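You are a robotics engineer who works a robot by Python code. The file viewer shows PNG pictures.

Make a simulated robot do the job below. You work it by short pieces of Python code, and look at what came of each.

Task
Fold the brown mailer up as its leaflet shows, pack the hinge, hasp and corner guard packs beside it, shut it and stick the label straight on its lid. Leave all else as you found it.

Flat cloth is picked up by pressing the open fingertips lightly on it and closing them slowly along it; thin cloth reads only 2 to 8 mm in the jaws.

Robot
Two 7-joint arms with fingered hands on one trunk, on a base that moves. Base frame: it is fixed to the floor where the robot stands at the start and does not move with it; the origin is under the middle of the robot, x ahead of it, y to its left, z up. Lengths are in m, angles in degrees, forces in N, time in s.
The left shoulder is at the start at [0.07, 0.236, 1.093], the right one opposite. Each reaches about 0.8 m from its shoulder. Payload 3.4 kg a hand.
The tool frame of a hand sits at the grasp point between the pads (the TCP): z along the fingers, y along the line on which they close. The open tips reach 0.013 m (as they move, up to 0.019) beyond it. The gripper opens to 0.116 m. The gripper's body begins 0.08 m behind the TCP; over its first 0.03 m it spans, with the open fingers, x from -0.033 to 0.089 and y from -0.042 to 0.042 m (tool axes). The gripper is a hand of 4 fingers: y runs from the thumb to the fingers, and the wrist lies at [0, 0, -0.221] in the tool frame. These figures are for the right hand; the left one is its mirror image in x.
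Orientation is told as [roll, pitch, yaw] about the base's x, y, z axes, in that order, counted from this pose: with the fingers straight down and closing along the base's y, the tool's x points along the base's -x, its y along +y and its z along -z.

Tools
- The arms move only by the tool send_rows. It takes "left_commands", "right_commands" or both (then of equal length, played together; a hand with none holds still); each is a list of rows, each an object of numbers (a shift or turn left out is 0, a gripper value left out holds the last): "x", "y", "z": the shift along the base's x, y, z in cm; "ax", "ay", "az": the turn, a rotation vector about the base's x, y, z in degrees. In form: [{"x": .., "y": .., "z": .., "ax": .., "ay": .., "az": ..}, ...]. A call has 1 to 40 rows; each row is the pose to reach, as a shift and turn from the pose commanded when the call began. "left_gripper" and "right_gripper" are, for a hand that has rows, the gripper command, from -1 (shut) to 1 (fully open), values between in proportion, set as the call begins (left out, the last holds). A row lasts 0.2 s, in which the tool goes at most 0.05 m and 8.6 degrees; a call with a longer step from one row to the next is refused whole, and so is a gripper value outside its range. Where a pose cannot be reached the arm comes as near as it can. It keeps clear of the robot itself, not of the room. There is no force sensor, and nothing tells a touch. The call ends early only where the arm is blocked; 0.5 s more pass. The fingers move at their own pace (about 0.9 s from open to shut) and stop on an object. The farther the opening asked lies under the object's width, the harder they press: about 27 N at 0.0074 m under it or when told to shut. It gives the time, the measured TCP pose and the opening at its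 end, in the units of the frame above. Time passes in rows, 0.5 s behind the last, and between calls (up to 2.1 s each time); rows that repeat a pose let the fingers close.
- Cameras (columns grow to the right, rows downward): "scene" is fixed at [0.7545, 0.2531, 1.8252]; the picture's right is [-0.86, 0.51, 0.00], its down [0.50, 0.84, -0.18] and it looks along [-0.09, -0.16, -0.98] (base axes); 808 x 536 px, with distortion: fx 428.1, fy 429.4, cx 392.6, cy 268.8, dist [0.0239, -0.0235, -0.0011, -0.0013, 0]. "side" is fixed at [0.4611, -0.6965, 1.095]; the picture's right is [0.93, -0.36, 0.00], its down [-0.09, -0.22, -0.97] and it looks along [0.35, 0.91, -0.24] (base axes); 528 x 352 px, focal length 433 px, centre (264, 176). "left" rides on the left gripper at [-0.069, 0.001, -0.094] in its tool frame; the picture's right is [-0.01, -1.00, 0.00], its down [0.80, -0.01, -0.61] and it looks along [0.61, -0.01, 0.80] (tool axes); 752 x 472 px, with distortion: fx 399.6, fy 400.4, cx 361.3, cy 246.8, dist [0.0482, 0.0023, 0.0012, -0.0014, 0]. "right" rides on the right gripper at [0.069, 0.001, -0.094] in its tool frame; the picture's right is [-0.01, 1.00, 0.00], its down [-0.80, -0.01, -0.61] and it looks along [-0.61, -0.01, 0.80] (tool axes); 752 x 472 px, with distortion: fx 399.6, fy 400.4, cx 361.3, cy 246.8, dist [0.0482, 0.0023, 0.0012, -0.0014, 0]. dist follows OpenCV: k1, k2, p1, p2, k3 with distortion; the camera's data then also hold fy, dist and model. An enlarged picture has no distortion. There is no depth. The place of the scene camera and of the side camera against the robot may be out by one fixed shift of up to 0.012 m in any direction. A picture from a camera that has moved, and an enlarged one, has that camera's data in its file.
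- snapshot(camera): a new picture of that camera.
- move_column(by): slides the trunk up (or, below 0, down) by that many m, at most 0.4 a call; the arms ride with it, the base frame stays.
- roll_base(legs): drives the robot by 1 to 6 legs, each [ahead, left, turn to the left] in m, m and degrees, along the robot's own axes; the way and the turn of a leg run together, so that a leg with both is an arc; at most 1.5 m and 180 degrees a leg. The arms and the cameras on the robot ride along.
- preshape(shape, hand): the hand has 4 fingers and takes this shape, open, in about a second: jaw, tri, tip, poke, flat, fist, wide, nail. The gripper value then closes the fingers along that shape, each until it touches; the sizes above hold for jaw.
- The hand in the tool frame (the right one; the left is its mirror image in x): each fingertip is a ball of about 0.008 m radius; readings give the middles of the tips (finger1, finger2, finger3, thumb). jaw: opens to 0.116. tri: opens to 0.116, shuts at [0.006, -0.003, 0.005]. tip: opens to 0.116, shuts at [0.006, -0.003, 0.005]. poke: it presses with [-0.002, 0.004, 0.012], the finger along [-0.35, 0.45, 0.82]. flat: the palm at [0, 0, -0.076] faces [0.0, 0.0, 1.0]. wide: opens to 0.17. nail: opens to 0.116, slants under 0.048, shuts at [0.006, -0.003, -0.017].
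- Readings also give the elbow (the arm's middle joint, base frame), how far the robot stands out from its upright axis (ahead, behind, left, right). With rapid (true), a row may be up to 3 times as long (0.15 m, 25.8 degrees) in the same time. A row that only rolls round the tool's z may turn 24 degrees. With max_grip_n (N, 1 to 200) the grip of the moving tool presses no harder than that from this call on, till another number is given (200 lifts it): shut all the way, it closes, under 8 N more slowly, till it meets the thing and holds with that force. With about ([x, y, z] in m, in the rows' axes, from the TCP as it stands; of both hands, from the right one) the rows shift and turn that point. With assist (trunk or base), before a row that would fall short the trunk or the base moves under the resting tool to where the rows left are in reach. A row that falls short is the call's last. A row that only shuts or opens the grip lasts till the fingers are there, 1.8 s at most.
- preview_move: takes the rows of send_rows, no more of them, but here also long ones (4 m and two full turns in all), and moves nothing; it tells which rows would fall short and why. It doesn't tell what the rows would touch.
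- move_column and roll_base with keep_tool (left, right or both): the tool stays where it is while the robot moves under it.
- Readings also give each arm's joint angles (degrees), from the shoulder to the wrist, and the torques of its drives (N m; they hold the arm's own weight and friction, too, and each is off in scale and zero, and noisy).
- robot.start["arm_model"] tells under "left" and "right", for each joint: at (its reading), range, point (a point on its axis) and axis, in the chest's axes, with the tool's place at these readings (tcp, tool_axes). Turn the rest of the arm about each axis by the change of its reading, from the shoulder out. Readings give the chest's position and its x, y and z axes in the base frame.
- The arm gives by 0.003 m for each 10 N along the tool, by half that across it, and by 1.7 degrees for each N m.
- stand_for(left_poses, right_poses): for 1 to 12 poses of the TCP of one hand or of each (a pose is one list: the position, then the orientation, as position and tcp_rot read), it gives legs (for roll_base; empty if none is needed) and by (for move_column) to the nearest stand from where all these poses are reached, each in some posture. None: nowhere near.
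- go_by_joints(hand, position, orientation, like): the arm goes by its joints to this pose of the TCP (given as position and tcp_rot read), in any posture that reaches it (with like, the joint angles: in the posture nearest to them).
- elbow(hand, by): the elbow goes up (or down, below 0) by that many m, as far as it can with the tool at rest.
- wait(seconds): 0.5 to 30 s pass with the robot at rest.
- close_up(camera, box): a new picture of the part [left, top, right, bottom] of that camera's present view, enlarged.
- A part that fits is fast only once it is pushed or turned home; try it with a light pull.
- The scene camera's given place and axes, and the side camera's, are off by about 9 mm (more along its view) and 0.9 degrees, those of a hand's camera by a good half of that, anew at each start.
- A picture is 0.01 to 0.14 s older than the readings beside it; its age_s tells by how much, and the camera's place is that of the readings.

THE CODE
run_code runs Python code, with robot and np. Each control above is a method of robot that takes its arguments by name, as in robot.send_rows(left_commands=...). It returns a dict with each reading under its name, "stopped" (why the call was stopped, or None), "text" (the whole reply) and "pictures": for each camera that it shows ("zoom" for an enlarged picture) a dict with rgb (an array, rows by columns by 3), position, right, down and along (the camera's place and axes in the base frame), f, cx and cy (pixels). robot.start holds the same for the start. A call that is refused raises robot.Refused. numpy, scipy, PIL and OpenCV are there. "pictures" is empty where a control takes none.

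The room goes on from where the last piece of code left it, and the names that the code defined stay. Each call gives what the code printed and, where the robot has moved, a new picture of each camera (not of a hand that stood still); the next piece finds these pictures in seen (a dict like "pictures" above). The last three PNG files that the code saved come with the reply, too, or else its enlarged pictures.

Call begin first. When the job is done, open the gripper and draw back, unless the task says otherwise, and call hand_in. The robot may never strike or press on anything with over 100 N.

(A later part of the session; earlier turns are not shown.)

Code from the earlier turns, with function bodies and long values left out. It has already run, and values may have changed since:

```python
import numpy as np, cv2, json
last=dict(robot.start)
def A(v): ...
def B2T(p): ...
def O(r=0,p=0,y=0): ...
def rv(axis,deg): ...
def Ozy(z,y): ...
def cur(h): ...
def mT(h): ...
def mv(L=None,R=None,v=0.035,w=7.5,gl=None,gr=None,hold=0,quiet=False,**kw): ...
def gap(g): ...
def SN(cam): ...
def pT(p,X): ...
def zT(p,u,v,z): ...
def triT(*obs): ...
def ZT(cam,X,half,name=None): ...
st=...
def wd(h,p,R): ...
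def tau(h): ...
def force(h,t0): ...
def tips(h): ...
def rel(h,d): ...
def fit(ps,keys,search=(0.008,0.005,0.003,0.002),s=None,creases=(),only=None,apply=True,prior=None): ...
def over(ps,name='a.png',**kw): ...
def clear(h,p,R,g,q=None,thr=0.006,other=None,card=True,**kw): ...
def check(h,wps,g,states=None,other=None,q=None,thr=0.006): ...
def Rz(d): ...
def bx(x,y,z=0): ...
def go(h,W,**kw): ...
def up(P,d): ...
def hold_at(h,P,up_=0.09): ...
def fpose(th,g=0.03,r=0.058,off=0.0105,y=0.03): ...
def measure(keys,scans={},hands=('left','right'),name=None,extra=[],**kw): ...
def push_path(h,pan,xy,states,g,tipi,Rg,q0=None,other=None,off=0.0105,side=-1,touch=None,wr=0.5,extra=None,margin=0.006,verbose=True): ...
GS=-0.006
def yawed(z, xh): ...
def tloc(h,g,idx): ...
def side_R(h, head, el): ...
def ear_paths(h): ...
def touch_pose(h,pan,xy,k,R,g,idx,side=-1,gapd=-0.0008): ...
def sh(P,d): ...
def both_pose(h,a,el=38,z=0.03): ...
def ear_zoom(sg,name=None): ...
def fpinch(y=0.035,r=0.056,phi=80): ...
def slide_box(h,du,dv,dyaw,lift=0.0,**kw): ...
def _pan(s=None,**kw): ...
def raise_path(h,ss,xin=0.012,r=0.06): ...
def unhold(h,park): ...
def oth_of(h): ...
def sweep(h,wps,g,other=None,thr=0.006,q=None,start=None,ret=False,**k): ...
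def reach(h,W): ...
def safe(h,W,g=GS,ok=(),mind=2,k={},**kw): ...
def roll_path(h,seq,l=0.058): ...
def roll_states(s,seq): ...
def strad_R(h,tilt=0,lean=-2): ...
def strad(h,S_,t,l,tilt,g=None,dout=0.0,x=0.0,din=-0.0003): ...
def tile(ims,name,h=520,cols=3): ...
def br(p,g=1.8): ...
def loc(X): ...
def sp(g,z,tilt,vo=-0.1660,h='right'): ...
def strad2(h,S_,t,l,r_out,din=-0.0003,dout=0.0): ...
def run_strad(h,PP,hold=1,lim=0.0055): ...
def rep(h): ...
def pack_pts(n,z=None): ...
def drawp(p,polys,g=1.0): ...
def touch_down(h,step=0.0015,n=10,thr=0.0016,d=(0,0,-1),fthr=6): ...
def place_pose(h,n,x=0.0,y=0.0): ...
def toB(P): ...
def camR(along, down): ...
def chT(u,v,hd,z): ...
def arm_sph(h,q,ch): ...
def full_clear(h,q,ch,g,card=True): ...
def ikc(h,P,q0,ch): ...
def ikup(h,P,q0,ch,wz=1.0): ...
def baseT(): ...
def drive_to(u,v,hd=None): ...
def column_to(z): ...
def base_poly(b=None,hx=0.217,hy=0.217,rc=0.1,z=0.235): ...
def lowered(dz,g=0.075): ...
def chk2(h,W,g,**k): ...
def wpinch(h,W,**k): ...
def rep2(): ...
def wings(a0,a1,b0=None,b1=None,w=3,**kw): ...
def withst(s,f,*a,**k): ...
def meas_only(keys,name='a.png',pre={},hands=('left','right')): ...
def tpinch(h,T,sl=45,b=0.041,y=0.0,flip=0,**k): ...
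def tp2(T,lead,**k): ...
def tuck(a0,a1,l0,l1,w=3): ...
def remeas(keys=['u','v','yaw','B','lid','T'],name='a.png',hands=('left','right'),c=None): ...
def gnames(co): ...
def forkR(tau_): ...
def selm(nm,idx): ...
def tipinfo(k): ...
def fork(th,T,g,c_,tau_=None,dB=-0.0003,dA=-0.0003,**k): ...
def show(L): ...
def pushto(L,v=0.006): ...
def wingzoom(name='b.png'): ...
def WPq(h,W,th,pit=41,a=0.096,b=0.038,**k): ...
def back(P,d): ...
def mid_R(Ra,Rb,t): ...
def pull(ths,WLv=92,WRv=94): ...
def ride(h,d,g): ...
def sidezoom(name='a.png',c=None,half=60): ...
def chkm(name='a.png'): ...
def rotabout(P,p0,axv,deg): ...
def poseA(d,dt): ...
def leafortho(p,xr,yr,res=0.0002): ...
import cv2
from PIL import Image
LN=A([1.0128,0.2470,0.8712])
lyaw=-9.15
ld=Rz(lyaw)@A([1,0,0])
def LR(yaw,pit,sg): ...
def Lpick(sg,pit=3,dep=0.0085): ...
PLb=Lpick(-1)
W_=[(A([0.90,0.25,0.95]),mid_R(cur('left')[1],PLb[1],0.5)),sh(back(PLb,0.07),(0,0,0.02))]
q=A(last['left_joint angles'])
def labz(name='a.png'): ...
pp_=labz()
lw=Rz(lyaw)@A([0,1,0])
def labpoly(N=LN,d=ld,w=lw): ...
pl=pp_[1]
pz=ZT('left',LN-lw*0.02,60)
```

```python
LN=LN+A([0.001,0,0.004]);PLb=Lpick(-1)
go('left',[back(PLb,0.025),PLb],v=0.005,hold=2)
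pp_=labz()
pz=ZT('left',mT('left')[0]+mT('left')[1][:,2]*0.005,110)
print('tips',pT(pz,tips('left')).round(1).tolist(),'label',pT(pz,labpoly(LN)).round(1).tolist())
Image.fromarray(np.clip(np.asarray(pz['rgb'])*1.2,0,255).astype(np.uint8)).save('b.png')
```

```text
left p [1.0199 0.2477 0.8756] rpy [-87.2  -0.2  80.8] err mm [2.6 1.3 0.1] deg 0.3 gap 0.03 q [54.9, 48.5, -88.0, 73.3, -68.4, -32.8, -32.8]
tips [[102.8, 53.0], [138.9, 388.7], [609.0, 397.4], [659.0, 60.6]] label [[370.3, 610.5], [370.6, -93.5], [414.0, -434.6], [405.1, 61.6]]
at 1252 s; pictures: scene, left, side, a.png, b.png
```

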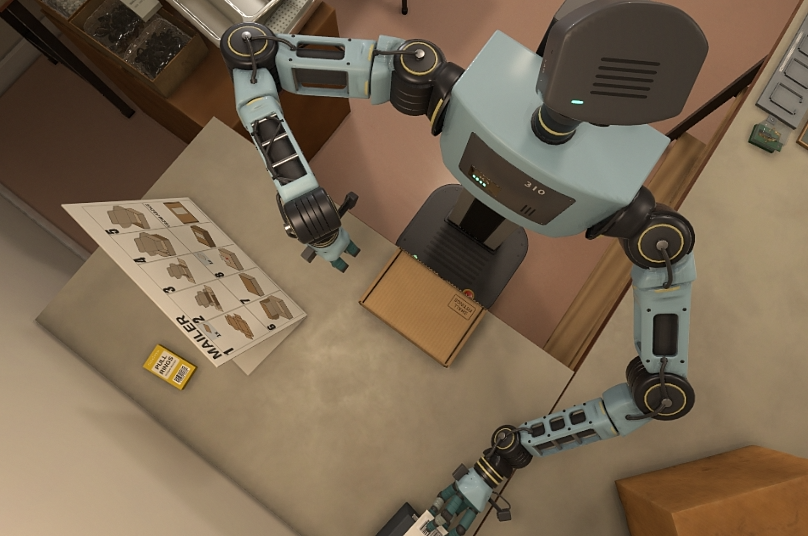

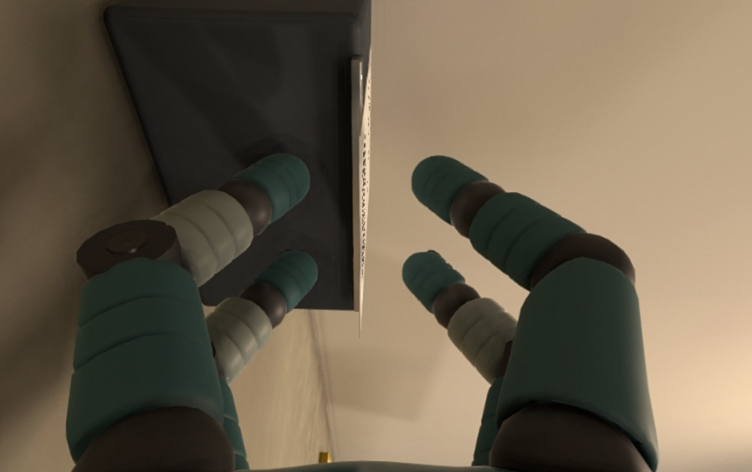

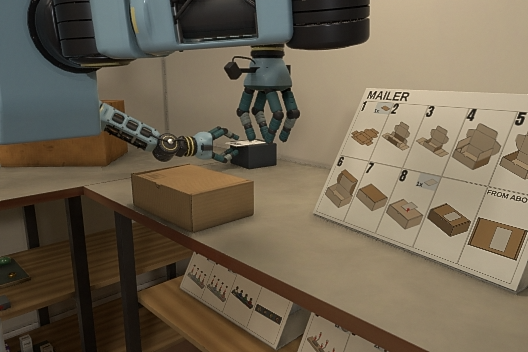

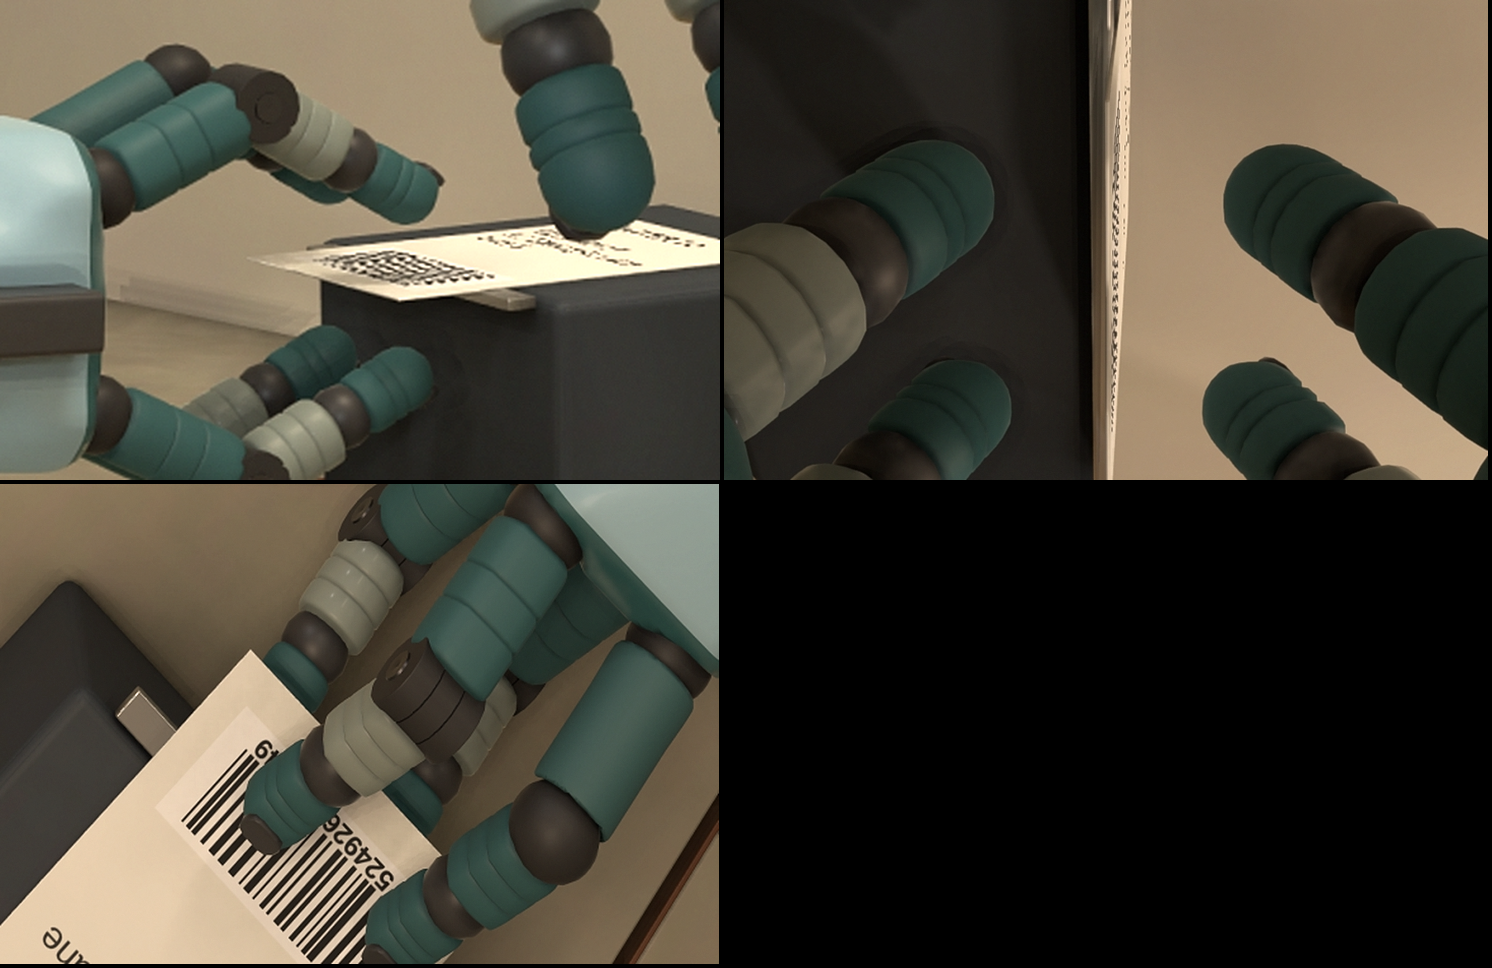

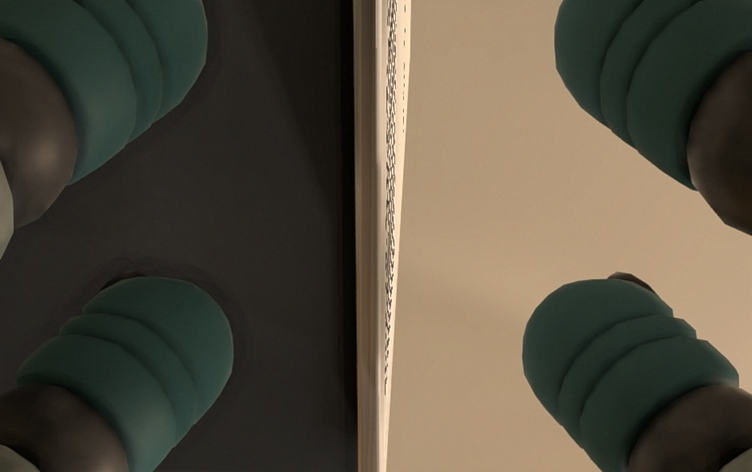

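```python
ps_=pp_[2];print(np.asarray(ps_['rgb']).shape);k_=np.asarray(ps_['rgb']).shape[0]/480
def sc(x,y,z): return zT(ps_,x*k_,(y-484)*k_,z)
zl=0.8712
c1=sc(251,650,zl);c2=sc(440,855,zl);e_=(c2-c1)/np.linalg.norm(c2-c1);dd=A([e_[1],-e_[0],0]);print(c1.round(4),e_.round(3),dd.round(3))
tp=sc(276,806,zl+0.023);print('upper right tip depth,side',(tp-c1)@dd,(tp-c1)@e_)
b1=sc(138,687,zl-0.0005);print('bar depth',(b1-c1)@dd)
print(pT(ps_,tips('left')).round(0)/k_+A([0,484]),tips('left').round(4))
```

```text
(539, 808, 3)
[1.004  0.2096 0.8712] [0.166 0.986 0.   ] [ 0.986 -0.166  0.   ]
upper right tip depth,side 0.01446457441831113 0.019025100747073462
bar depth 0.023699506645507434
[[388.2746 861.5881]
 [269.833  735.1317]
 [284.9722 821.5139]
 [401.6327 957.7662]] [[1.0263 0.2657 0.8529]
 [1.0206 0.2287 0.8519]
 [1.022  0.2281 0.8981]
 [1.0292 0.2641 0.8985]]
at 1252 s; pictures: none, as the robot has not moved
```

```python
PLb2=back(PLb,0.0035)
go('left',[PLb2],v=0.003,hold=2)
tL=tau('left')
mv(gl=gap(0.008),hold=3,quiet=True,max_grip_n=12)
mv(gl=-1,hold=4,quiet=True,max_grip_n=12)
print(last['left_finger_gap'],force('left',tL).round(1),mT('left')[0].round(4),tips('left').round(4))
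pp_=labz()
```

```text
left p [1.0165 0.2476 0.8751] rpy [-87.2  -0.2  80.8] err mm [ 2.7  0.6 -0.5] deg 0.3 gap 0.03 q [54.6, 49.2, -88.0, 74.4, -68.1, -33.1, -33.4]
0.0 [1.5 0.4 1.6] [1.0172 0.248  0.8759] [[1.0239 0.2665 0.8709]
 [1.0177 0.2286 0.8693]
 [1.0188 0.2292 0.8817]
 [1.0242 0.2651 0.8816]]
at 1256 s; pictures: scene, left, side, a.png
```

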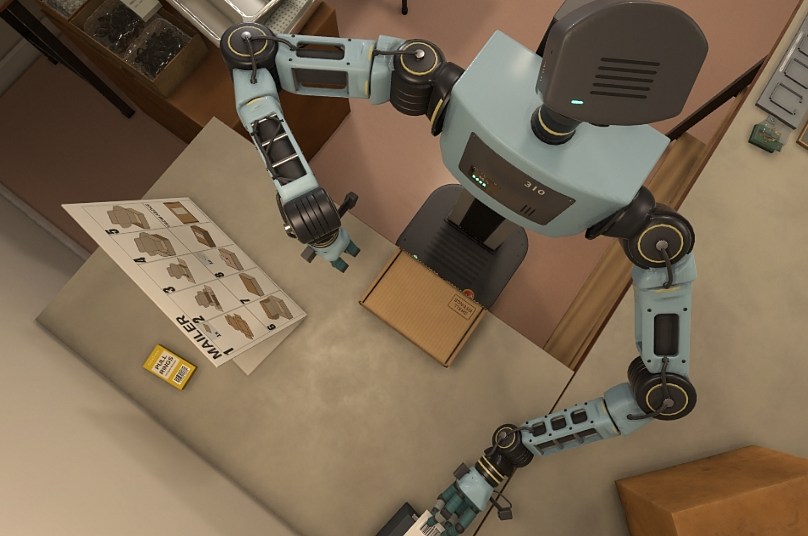

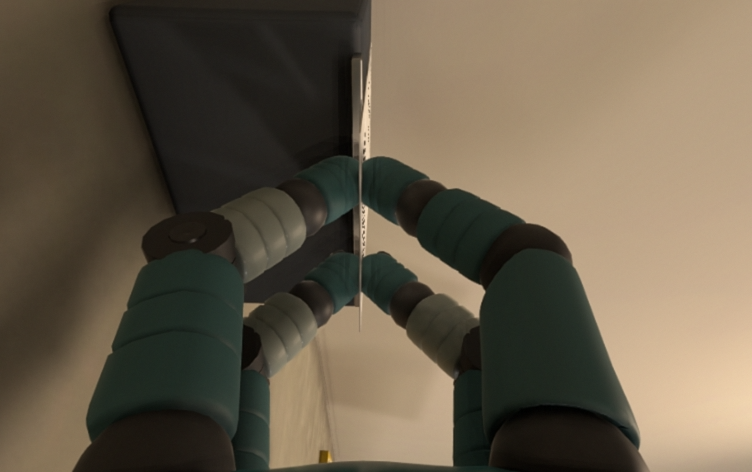

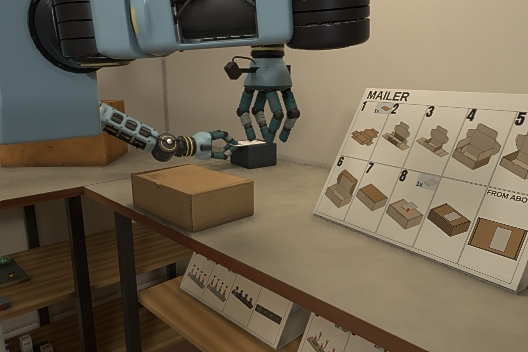

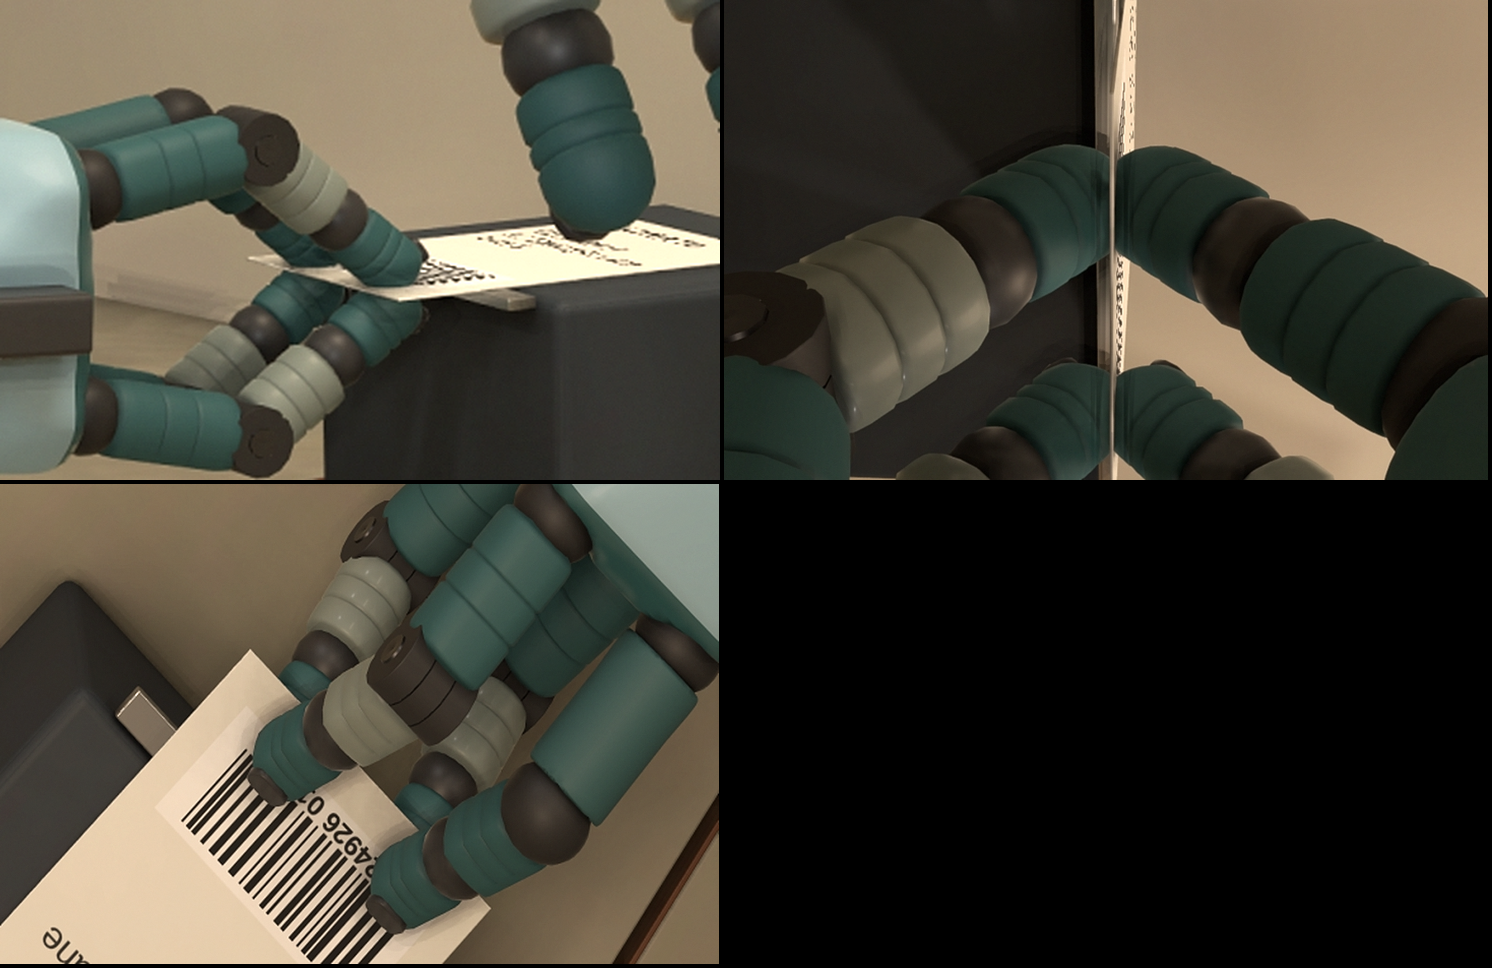

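```python
tL=tau('left')
for i in range(4):
    go('left',[rel('left',-ld*0.002+A([0,0,0.003]))],v=0.003,quiet=True)
    F=force('left',tL);print(F.round(1),((mT('left')[0]-cur('left')[0])*1000).round(1))
    if np.linalg.norm(F)>12: break
p=ZT('side',LN+ld*0.04,45);tile([br(p,1.4),br(SN('left'),1.3)],'a.png',h=480,cols=2)
```

```text
[-3.6  0.7 -1.4] [ 3.1 -0.1 -1.7]
[-2.6  0.4 -1.5] [ 2.1  1.2 -0.7]
[-1.4  0.2 -2.1] [ 1.9  0.6 -0.2]
[-1.6  0.3 -1.8] [ 2.4  0.5 -0.9]
at 1260 s; pictures: scene, left, side, a.png
```

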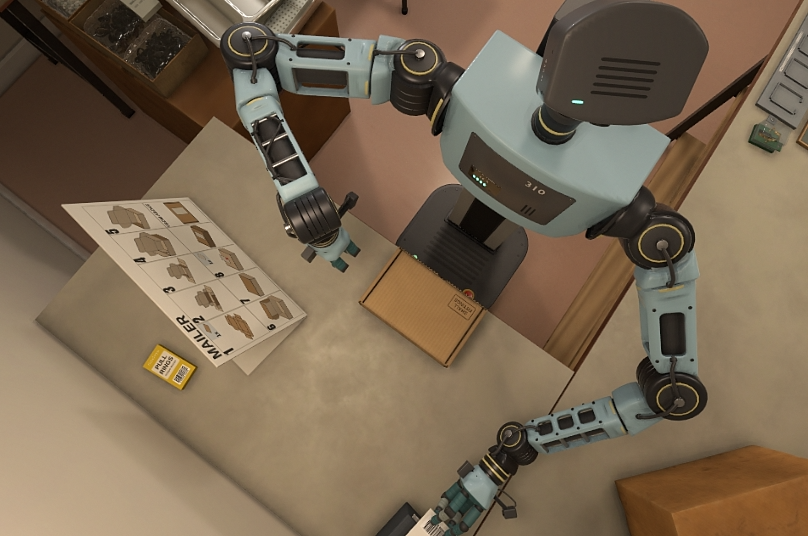

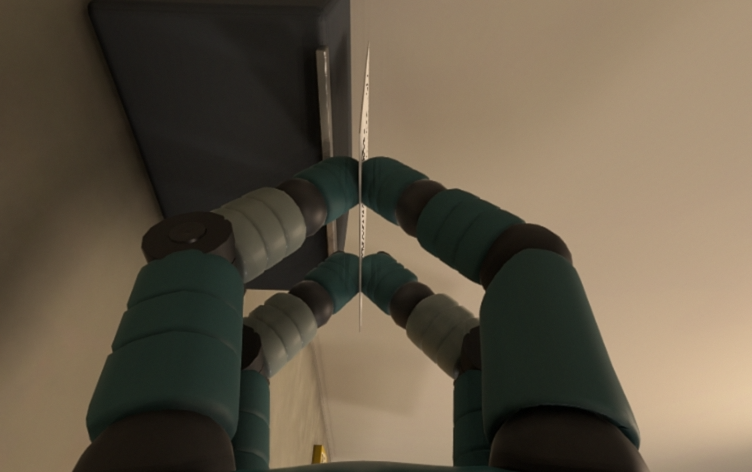

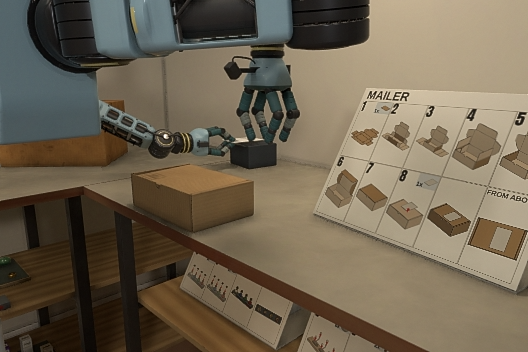

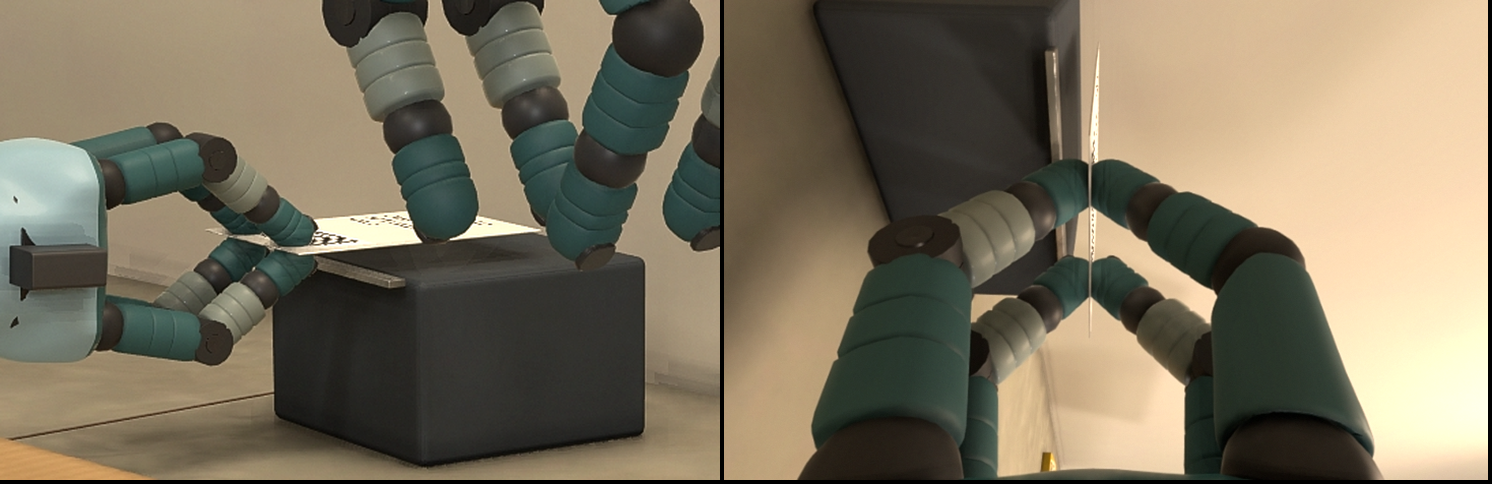

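```python
W_=[sh(cur('left'),(-0.03,0.005,0.035)),(A([0.91,0.22,0.95]),LR(-6,3,-1))]
check('left',W_,GS);assert reach('left',W_)
go('left',W_,v=0.015,w=4,quiet=True)
column_to(1.21)
ride('left',(-0.21,0,0),GS);ride('right',(-0.21,0,0),0.03)
drive_to(0.11,-0.036,0)
print(mT('left')[0],mT('right')[0],last['left_finger_gap'])
```

```text
0 [0.976 0.253 0.923] d 0.44 [ 56  61 -87  93 -56 -34 -46]  []
1 [0.91 0.22 0.95] d 0.361 [ 55  69 -89 115 -43 -48 -62]  []
chest [0.3132, 0.0923, 1.2124] None
left [0.911 0.219 1.001] elbow [0.497 0.445 1.143] {}
right [ 0.699 -0.249  1.04 ] elbow [ 0.54  -0.508  1.225] {}
base [ 0.111 -0.034 -0.3  ] None
[0.7008 0.2219 1.0012] [ 0.489  -0.247   1.0403] 0.0
at 1266 s; pictures: scene, right, left, side
```

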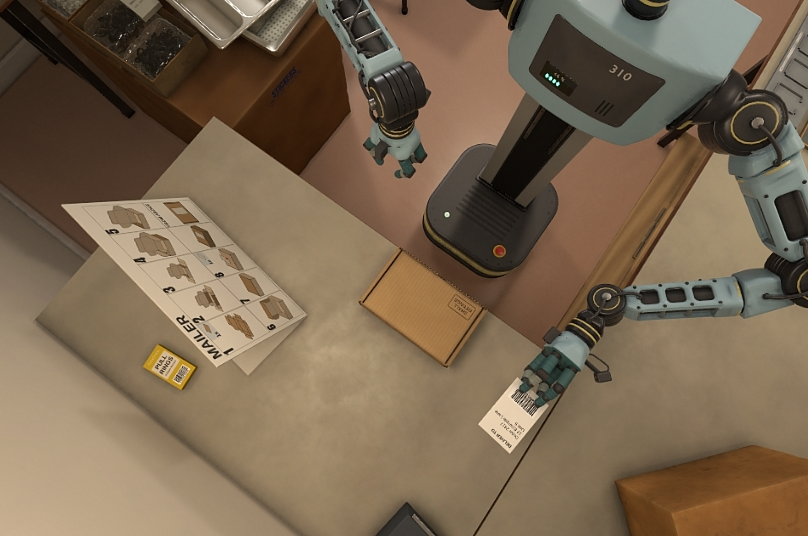

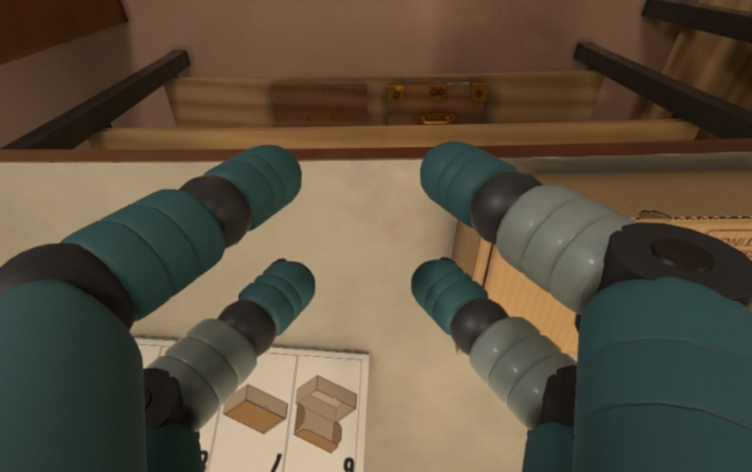

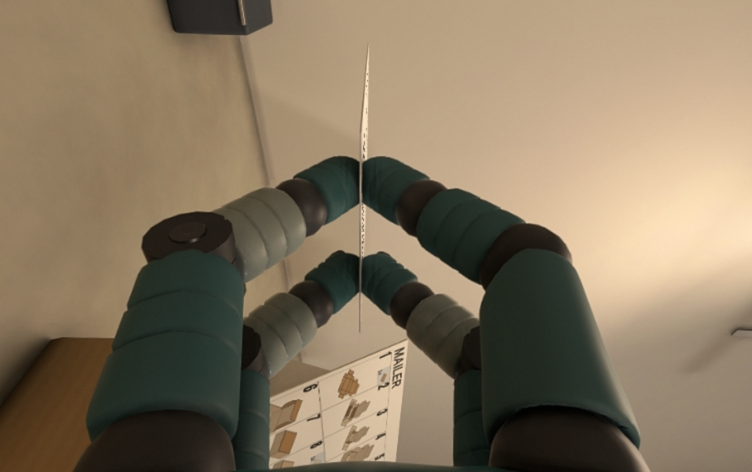

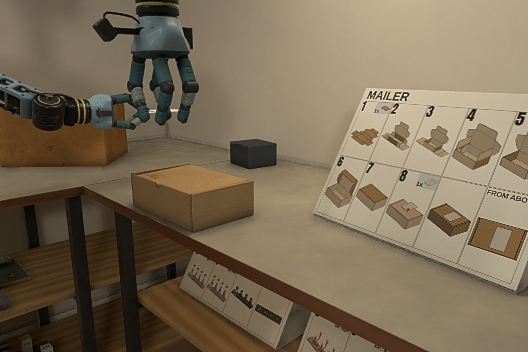

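```python
drive_to(0.15,-0.036,0)
ps=[ZT('scene',bx(0,0,0.075) if False else A([st['u'],st['v'],0.87]),85),ZT('side',A([st['u'],st['v'],0.84]),85)]
fit(ps,['u','v','yaw','B','F','lid'],only=('F','SL','SR','B','RL','RR','floor'));over(ps,'a.png')
pS0=ps[0];Image.fromarray(np.clip(np.asarray(pS0['rgb'])*1.15,0,255).astype(np.uint8)).save('b.png')
st['lid']=180-st['B']
ZL=0.8725
def Llay(pit,h=0,yaw=None,far=None,rel_=2.5,Lg=0.103):
    yaw=st['yaw'] if yaw is None else yaw;R=LR(yaw,pit,-1);a=np.radians(pit-rel_);d=Rz(yaw)@A([np.cos(a),0,-np.sin(a)])
    far=A([st['u'],st['v'],ZL])+Rz(st['yaw'])@A([0.0565,-0.0197,0]) if far is None else far
    return (far+A([0,0,h])-d*Lg-R[:,2]*0.005,R)
for pit in (18,20,22,24,26):
    P=Llay(pit);print(pit,P[0].round(3),'d',wd('left',*P),clear('left',*P,GS,None,0.02),clear('left',*P,0.008,None,0.02))
```

```text
base [ 0.149 -0.034  0.2  ] None
fit {'u': 0.6721, 'v': -0.034, 'yaw': -0.2, 'B': 91.5, 'F': 90.4, 'lid': 90.0} med mm 0.16 {'F': 89, 'SL': 20, 'SR': 44}
18 [ 0.625 -0.054  0.902] d 0.401 ['mid1-F:-1', 'mid0-lid:-1', 'mid1-T:-1'] ['mid1-F:-4', 'mid0-lid:-5', 'mid0-T:-4']
20 [ 0.626 -0.054  0.905] d 0.397 ['mid1-F:3', 'mid1-lid:3', 'mid1-T:4'] ['mid1-F:-0', 'mid1-lid:-0', 'mid1-T:0']
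22 [ 0.627 -0.054  0.909] d 0.392 ['mid1-F:8', 'mid1-lid:8', 'mid1-T:8'] ['mid1-F:4', 'mid1-lid:4', 'mid1-T:4']
24 [ 0.628 -0.054  0.912] d 0.389 ['prox1-F:11', 'prox1-lid:12', 'prox1-T:12'] ['mid1-F:8', 'mid0-lid:8', 'mid0-T:9']
26 [ 0.63  -0.054  0.916] d 0.386 ['prox1-F:15', 'prox0-lid:15', 'prox0-T:16'] ['mid1-F:13', 'mid1-lid:13', 'mid1-T:13']
at 1267 s; pictures: scene, right, left, side, a.png, b.png
```

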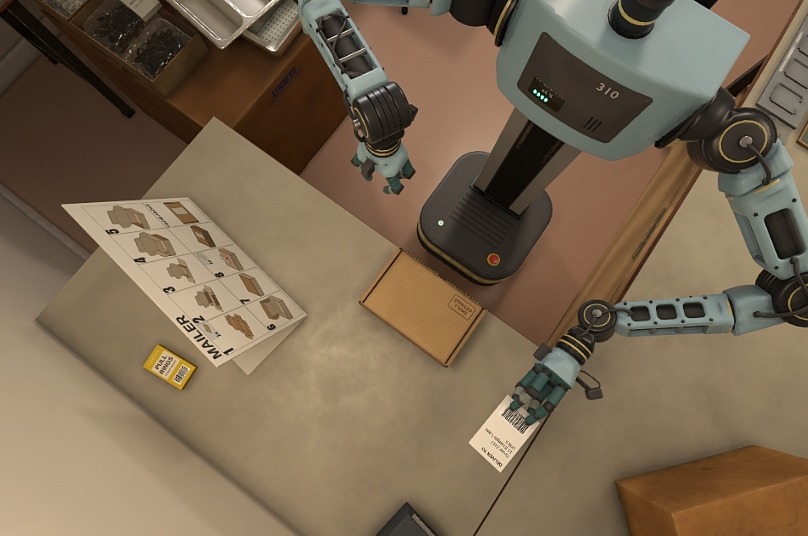

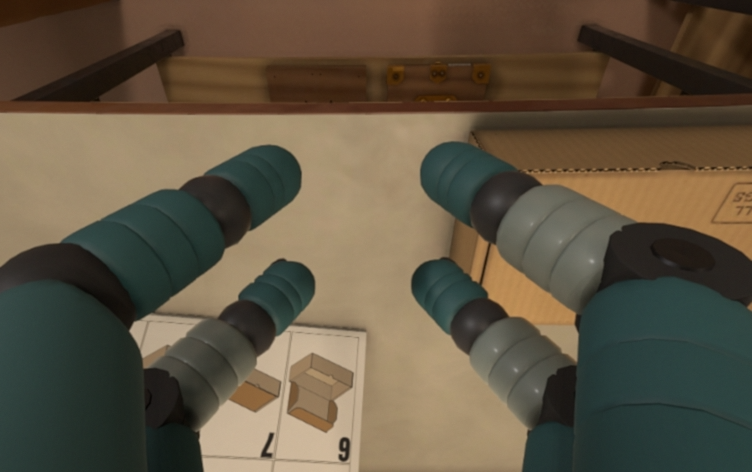

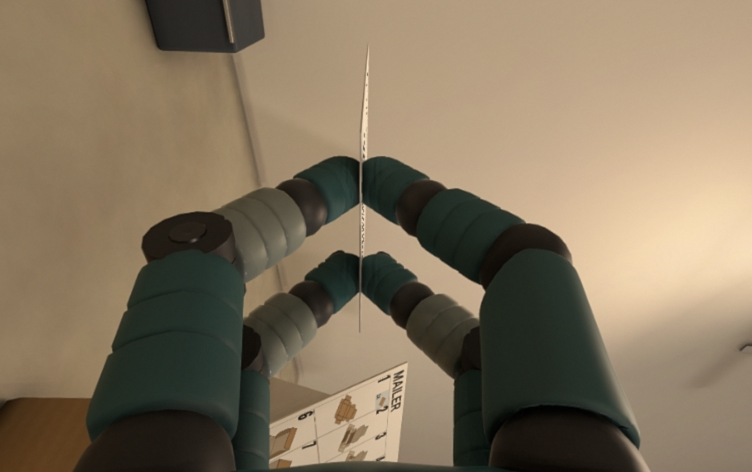

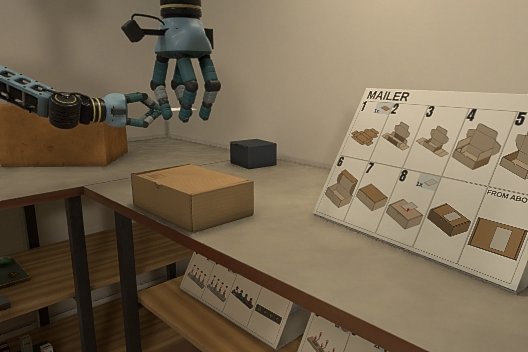

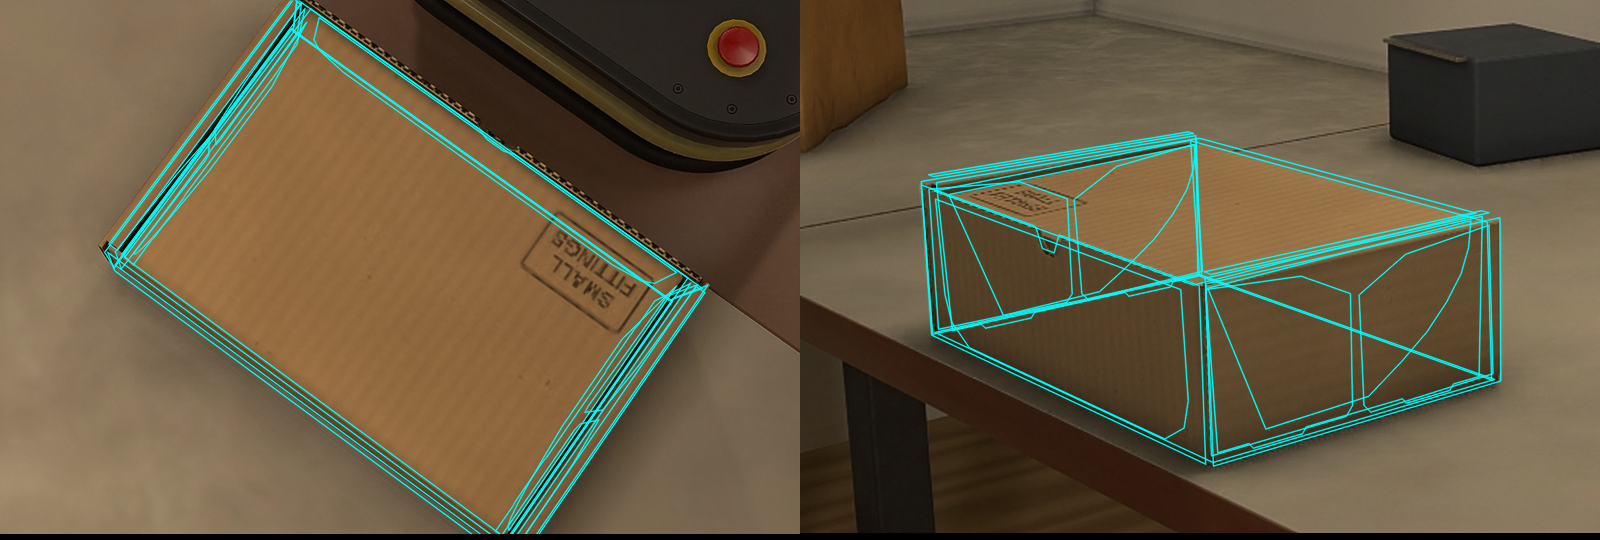

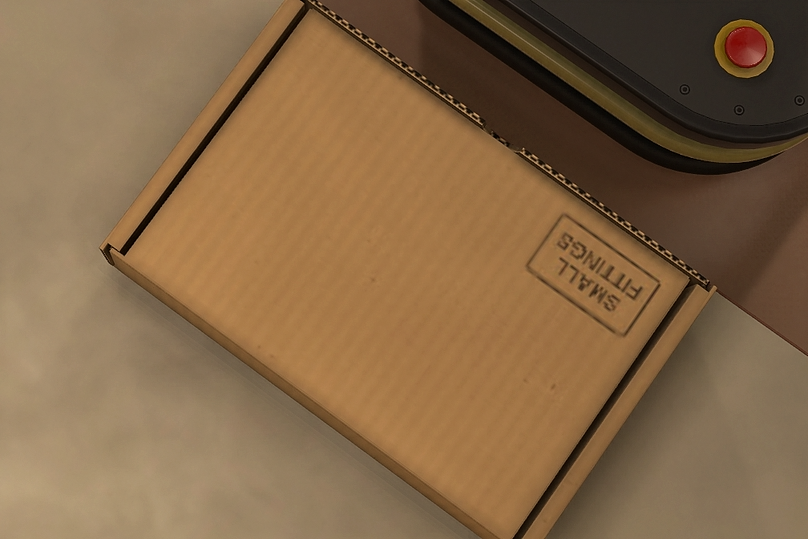

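```python
W_=[(A([0.68,0.10,0.99]),LR(-3,14,-1)),Llay(22,0.05),Llay(22,0.025)]
check('left',W_+[Llay(22,0),sh(Llay(22,0),(-0.04,0,-0.005))],GS,other=oth_of('left'));assert reach('left',W_+[Llay(22,0)])
go('left',W_,v=0.015,w=4,hold=2)
def topview(z=0.872,name='a.png'):
    p=ZT('scene',A([st['u'],st['v'],0.872]),100);res=0.00025
    us=np.arange(0.775,0.575,-res);vs=np.arange(0.10,-0.17,-res);Vg,Ug=np.meshgrid(vs,us)
    u=pT(p,np.c_[Ug.ravel(),Vg.ravel(),np.full(Ug.size,z)]).astype(np.float32).reshape(*Ug.shape,2)
    im=cv2.remap(np.asarray(p['rgb']),u[...,0],u[...,1],cv2.INTER_CUBIC);Image.fromarray(np.clip(im*1.15,0,255).astype(np.uint8)).save(name);return p,im
pT_,imT=topview()
pD=ZT('side',A([0.68,-0.054,0.895]),52);Image.fromarray(np.clip(np.asarray(pD['rgb'])*1.3,0,255).astype(np.uint8)).resize((1056,704),Image.LANCZOS).save('b.png')
```

```text
0 [0.68 0.1  0.99] d 0.312 [ 57  52 -92 127 -21 -73 -84]  []
1 [ 0.627 -0.054  0.959] d 0.367 [ 53  17 -92 113 -16 -97 -90]  []
2 [ 0.627 -0.054  0.934] d 0.379 [ 51  17 -94 110 -18 -94 -87]  []
3 [ 0.627 -0.054  0.909] d 0.392 [ 49  16 -96 106 -20 -92 -84]  []
4 [ 0.587 -0.054  0.904] d 0.376 [ 47  16 -99 111 -24 -98 -84]  []
left p [ 0.6284 -0.0544  0.9331] rpy [-67.9  -0.3  89.5] err mm [ 1.6 -0.8 -0.7] deg 0.5 gap 0.0 q [50.6, 16.6, -94.3, 110.7, -18.8, -94.6, -87.8]
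at 1273 s; pictures: scene, left, side, a.png, b.png
```

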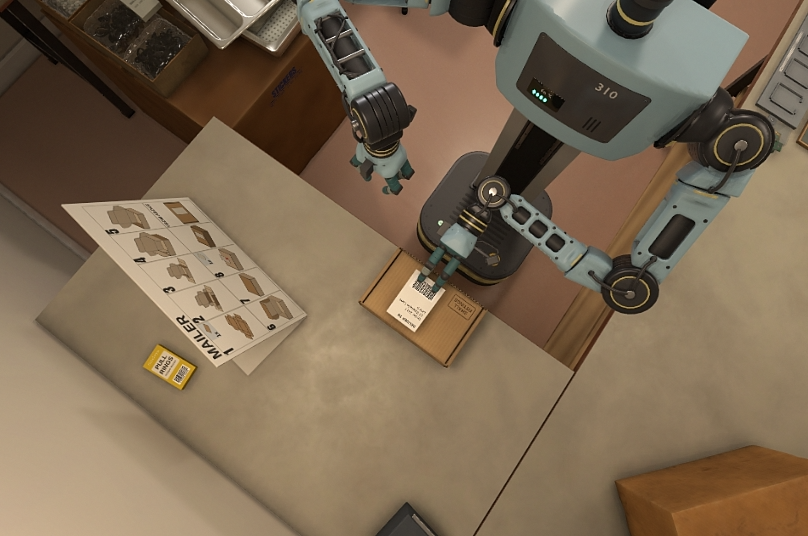

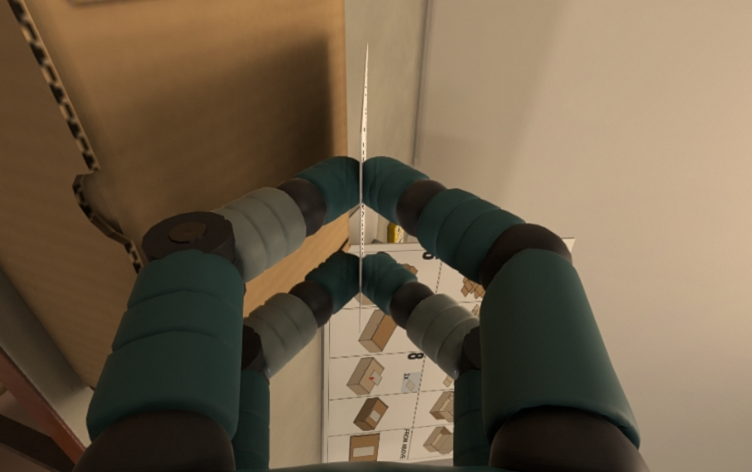

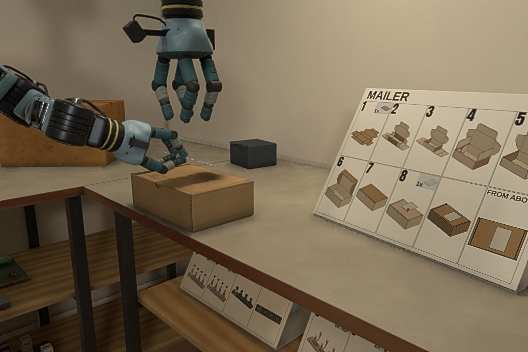

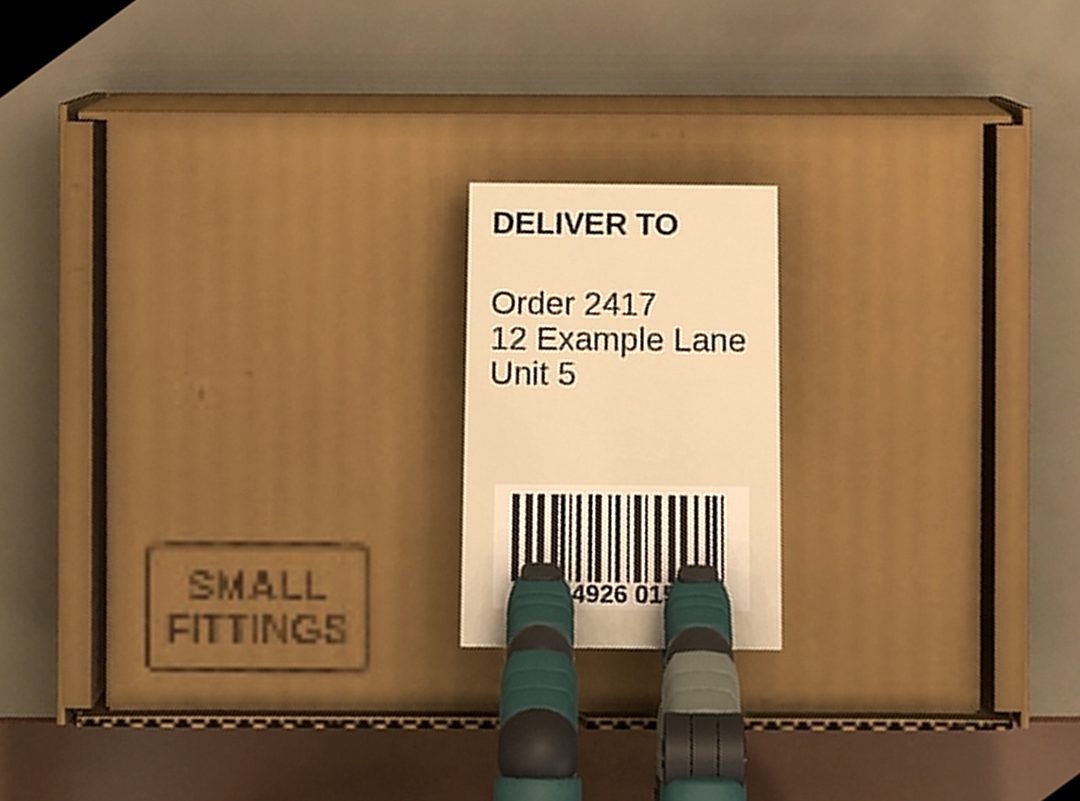

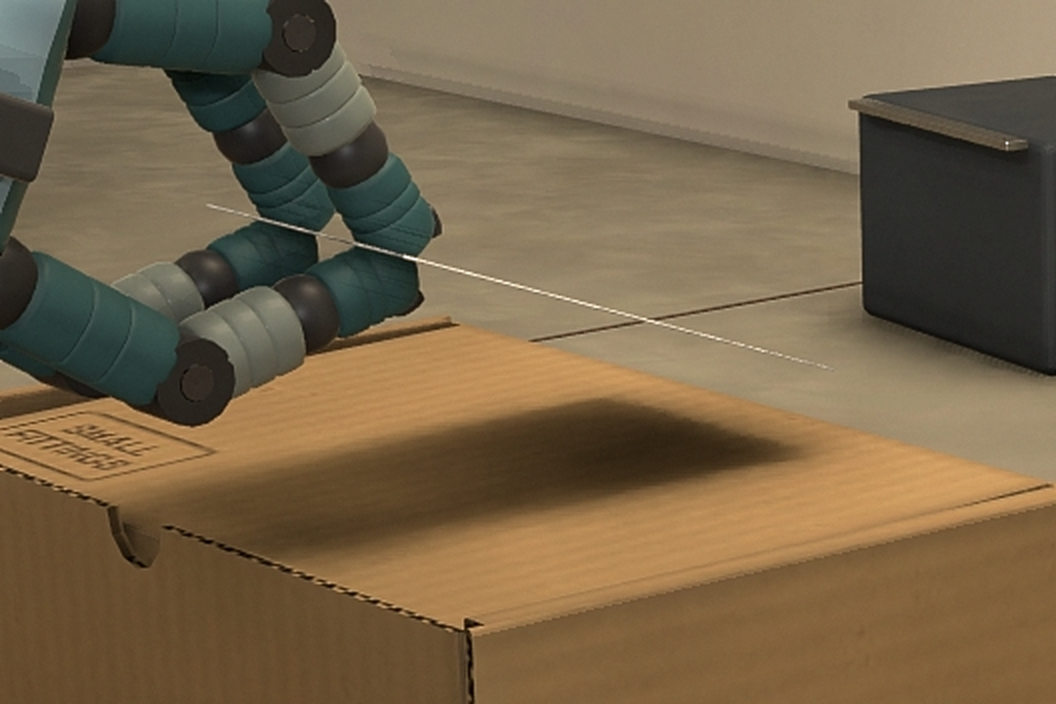

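```python
def o2p(x,y,p,z=0.872): return pT(p,A([[0.775-y*0.00025,0.10-x*0.00025,z]]))[0]
Xfr=triT((pT_,*o2p(777.5,186,pT_)),(pD,831/2,369/2));Xnl=triT((pT_,*o2p(461,646.5,pT_)),(pD,207/2,205/2))
print(Xfr,Xnl)
print('box corner FR top',triT((pT_,*o2p(1028,727,pT_)),(pD,472/2,629/2)),'lid rear right',triT((pT_,*o2p(984,124,pT_)),(pD,1050/2,486/2)), 'stamp',triT((pT_,*o2p(369,545,pT_)),(pD,214/2,451/2)))
```

```text
(array([ 0.7295, -0.0932,  0.8912]), [0.0003, 0.0003]) (array([ 0.6248, -0.0174,  0.9298]), [0.0006, 0.0006])
box corner FR top (array([ 0.5938, -0.1569,  0.8739]), [0.0002, 0.0002]) lid rear right (array([ 0.7442, -0.1461,  0.8727]), [0.0002, 0.0002]) stamp (array([0.6385, 0.0078, 0.8704]), [0.0, 0.0])
at 1273 s; pictures: none, as the robot has not moved
```

```python
Pq=rotabout(cur('left'),A([0.7295,-0.056,0.89]),A([0,0,1.]),0.3);Pq=sh(Pq,(-0.0036,0.0003,-0.015))
go('left',[Pq],v=0.004,hold=3)
def labview():
    global pT_,pD
    pT_,im=topview()
    pD=ZT('side',A([0.672,-0.054,0.885]),52);Image.fromarray(np.clip(np.asarray(pD['rgb'])*1.3,0,255).astype(np.uint8)).resize((1056,704),Image.LANCZOS).save('b.png');return im
def labedges(im):
    g=im.astype(float).sum(2);out={}
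    def edge(prof):  # position of the half level between the ends
        a,b=prof[:6].mean(),prof[-6:].mean();h=(a+b)/2;s=np.sign(b-a)*(prof-h);i=np.where((s[:-1]<0)&(s[1:]>=0))[0]
        return np.nan if not len(i) else i[0]+(-s[i[0]])/(s[i[0]+1]-s[i[0]])
    W_=(im[...,2]>0.62*im[...,0])&(g>430);ys,xs=np.where(W_[150:700,400:850]);y0=int(np.percentile(ys,0.3))+150;xl=int(np.percentile(xs,1))+400;xr=int(np.percentile(xs,99.5))+400
    X=np.arange(xl+25,xr-25,8);Y=A([edge(g[y0-14:y0+12,x-2:x+3].mean(1))+y0-14 for x in X]);ok=np.isfinite(Y);pf=np.polyfit(X[ok]-622,Y[ok],1)
    Yv=np.arange(y0+20,y0+400,8);XL=A([edge(g[y-2:y+3,xl-18:xl+16].mean(0))+xl-18 for y in Yv]);XR=A([edge(g[y-2:y+3,xr-16:xr+18].mean(0))+xr-16 for y in Yv])
    pl=np.polyfit(Yv[np.isfinite(XL)]-y0,XL[np.isfinite(XL)],1);pr=np.polyfit(Yv[np.isfinite(XR)]-y0,XR[np.isfinite(XR)],1)
    print('far y %.1f yaw %.2f | left x %.1f %.2f deg | right x %.1f %.2f deg | mid x %.1f w %.1f'%(pf[1],-np.degrees(pf[0]),pl[1],np.degrees(pl[0]),pr[1],np.degrees(pr[0]),(pl[1]+pr[1])/2,pr[1]-pl[1]))
imT=labview();labedges(imT)
```

```text
left p [ 0.6249 -0.0536  0.9178] rpy [-68.   -0.4  90. ] err mm [ 1.7  0.2 -1. ] deg 0.4 gap 0.0 q [49.2, 16.1, -95.6, 108.7, -20.3, -94.2, -86.2]
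far y 193.7 yaw -0.05 | left x 465.4 -0.64 deg | right x 768.2 1.05 deg | mid x 616.8 w 302.8
at 1275 s; pictures: scene, left, side, a.png, b.png
```

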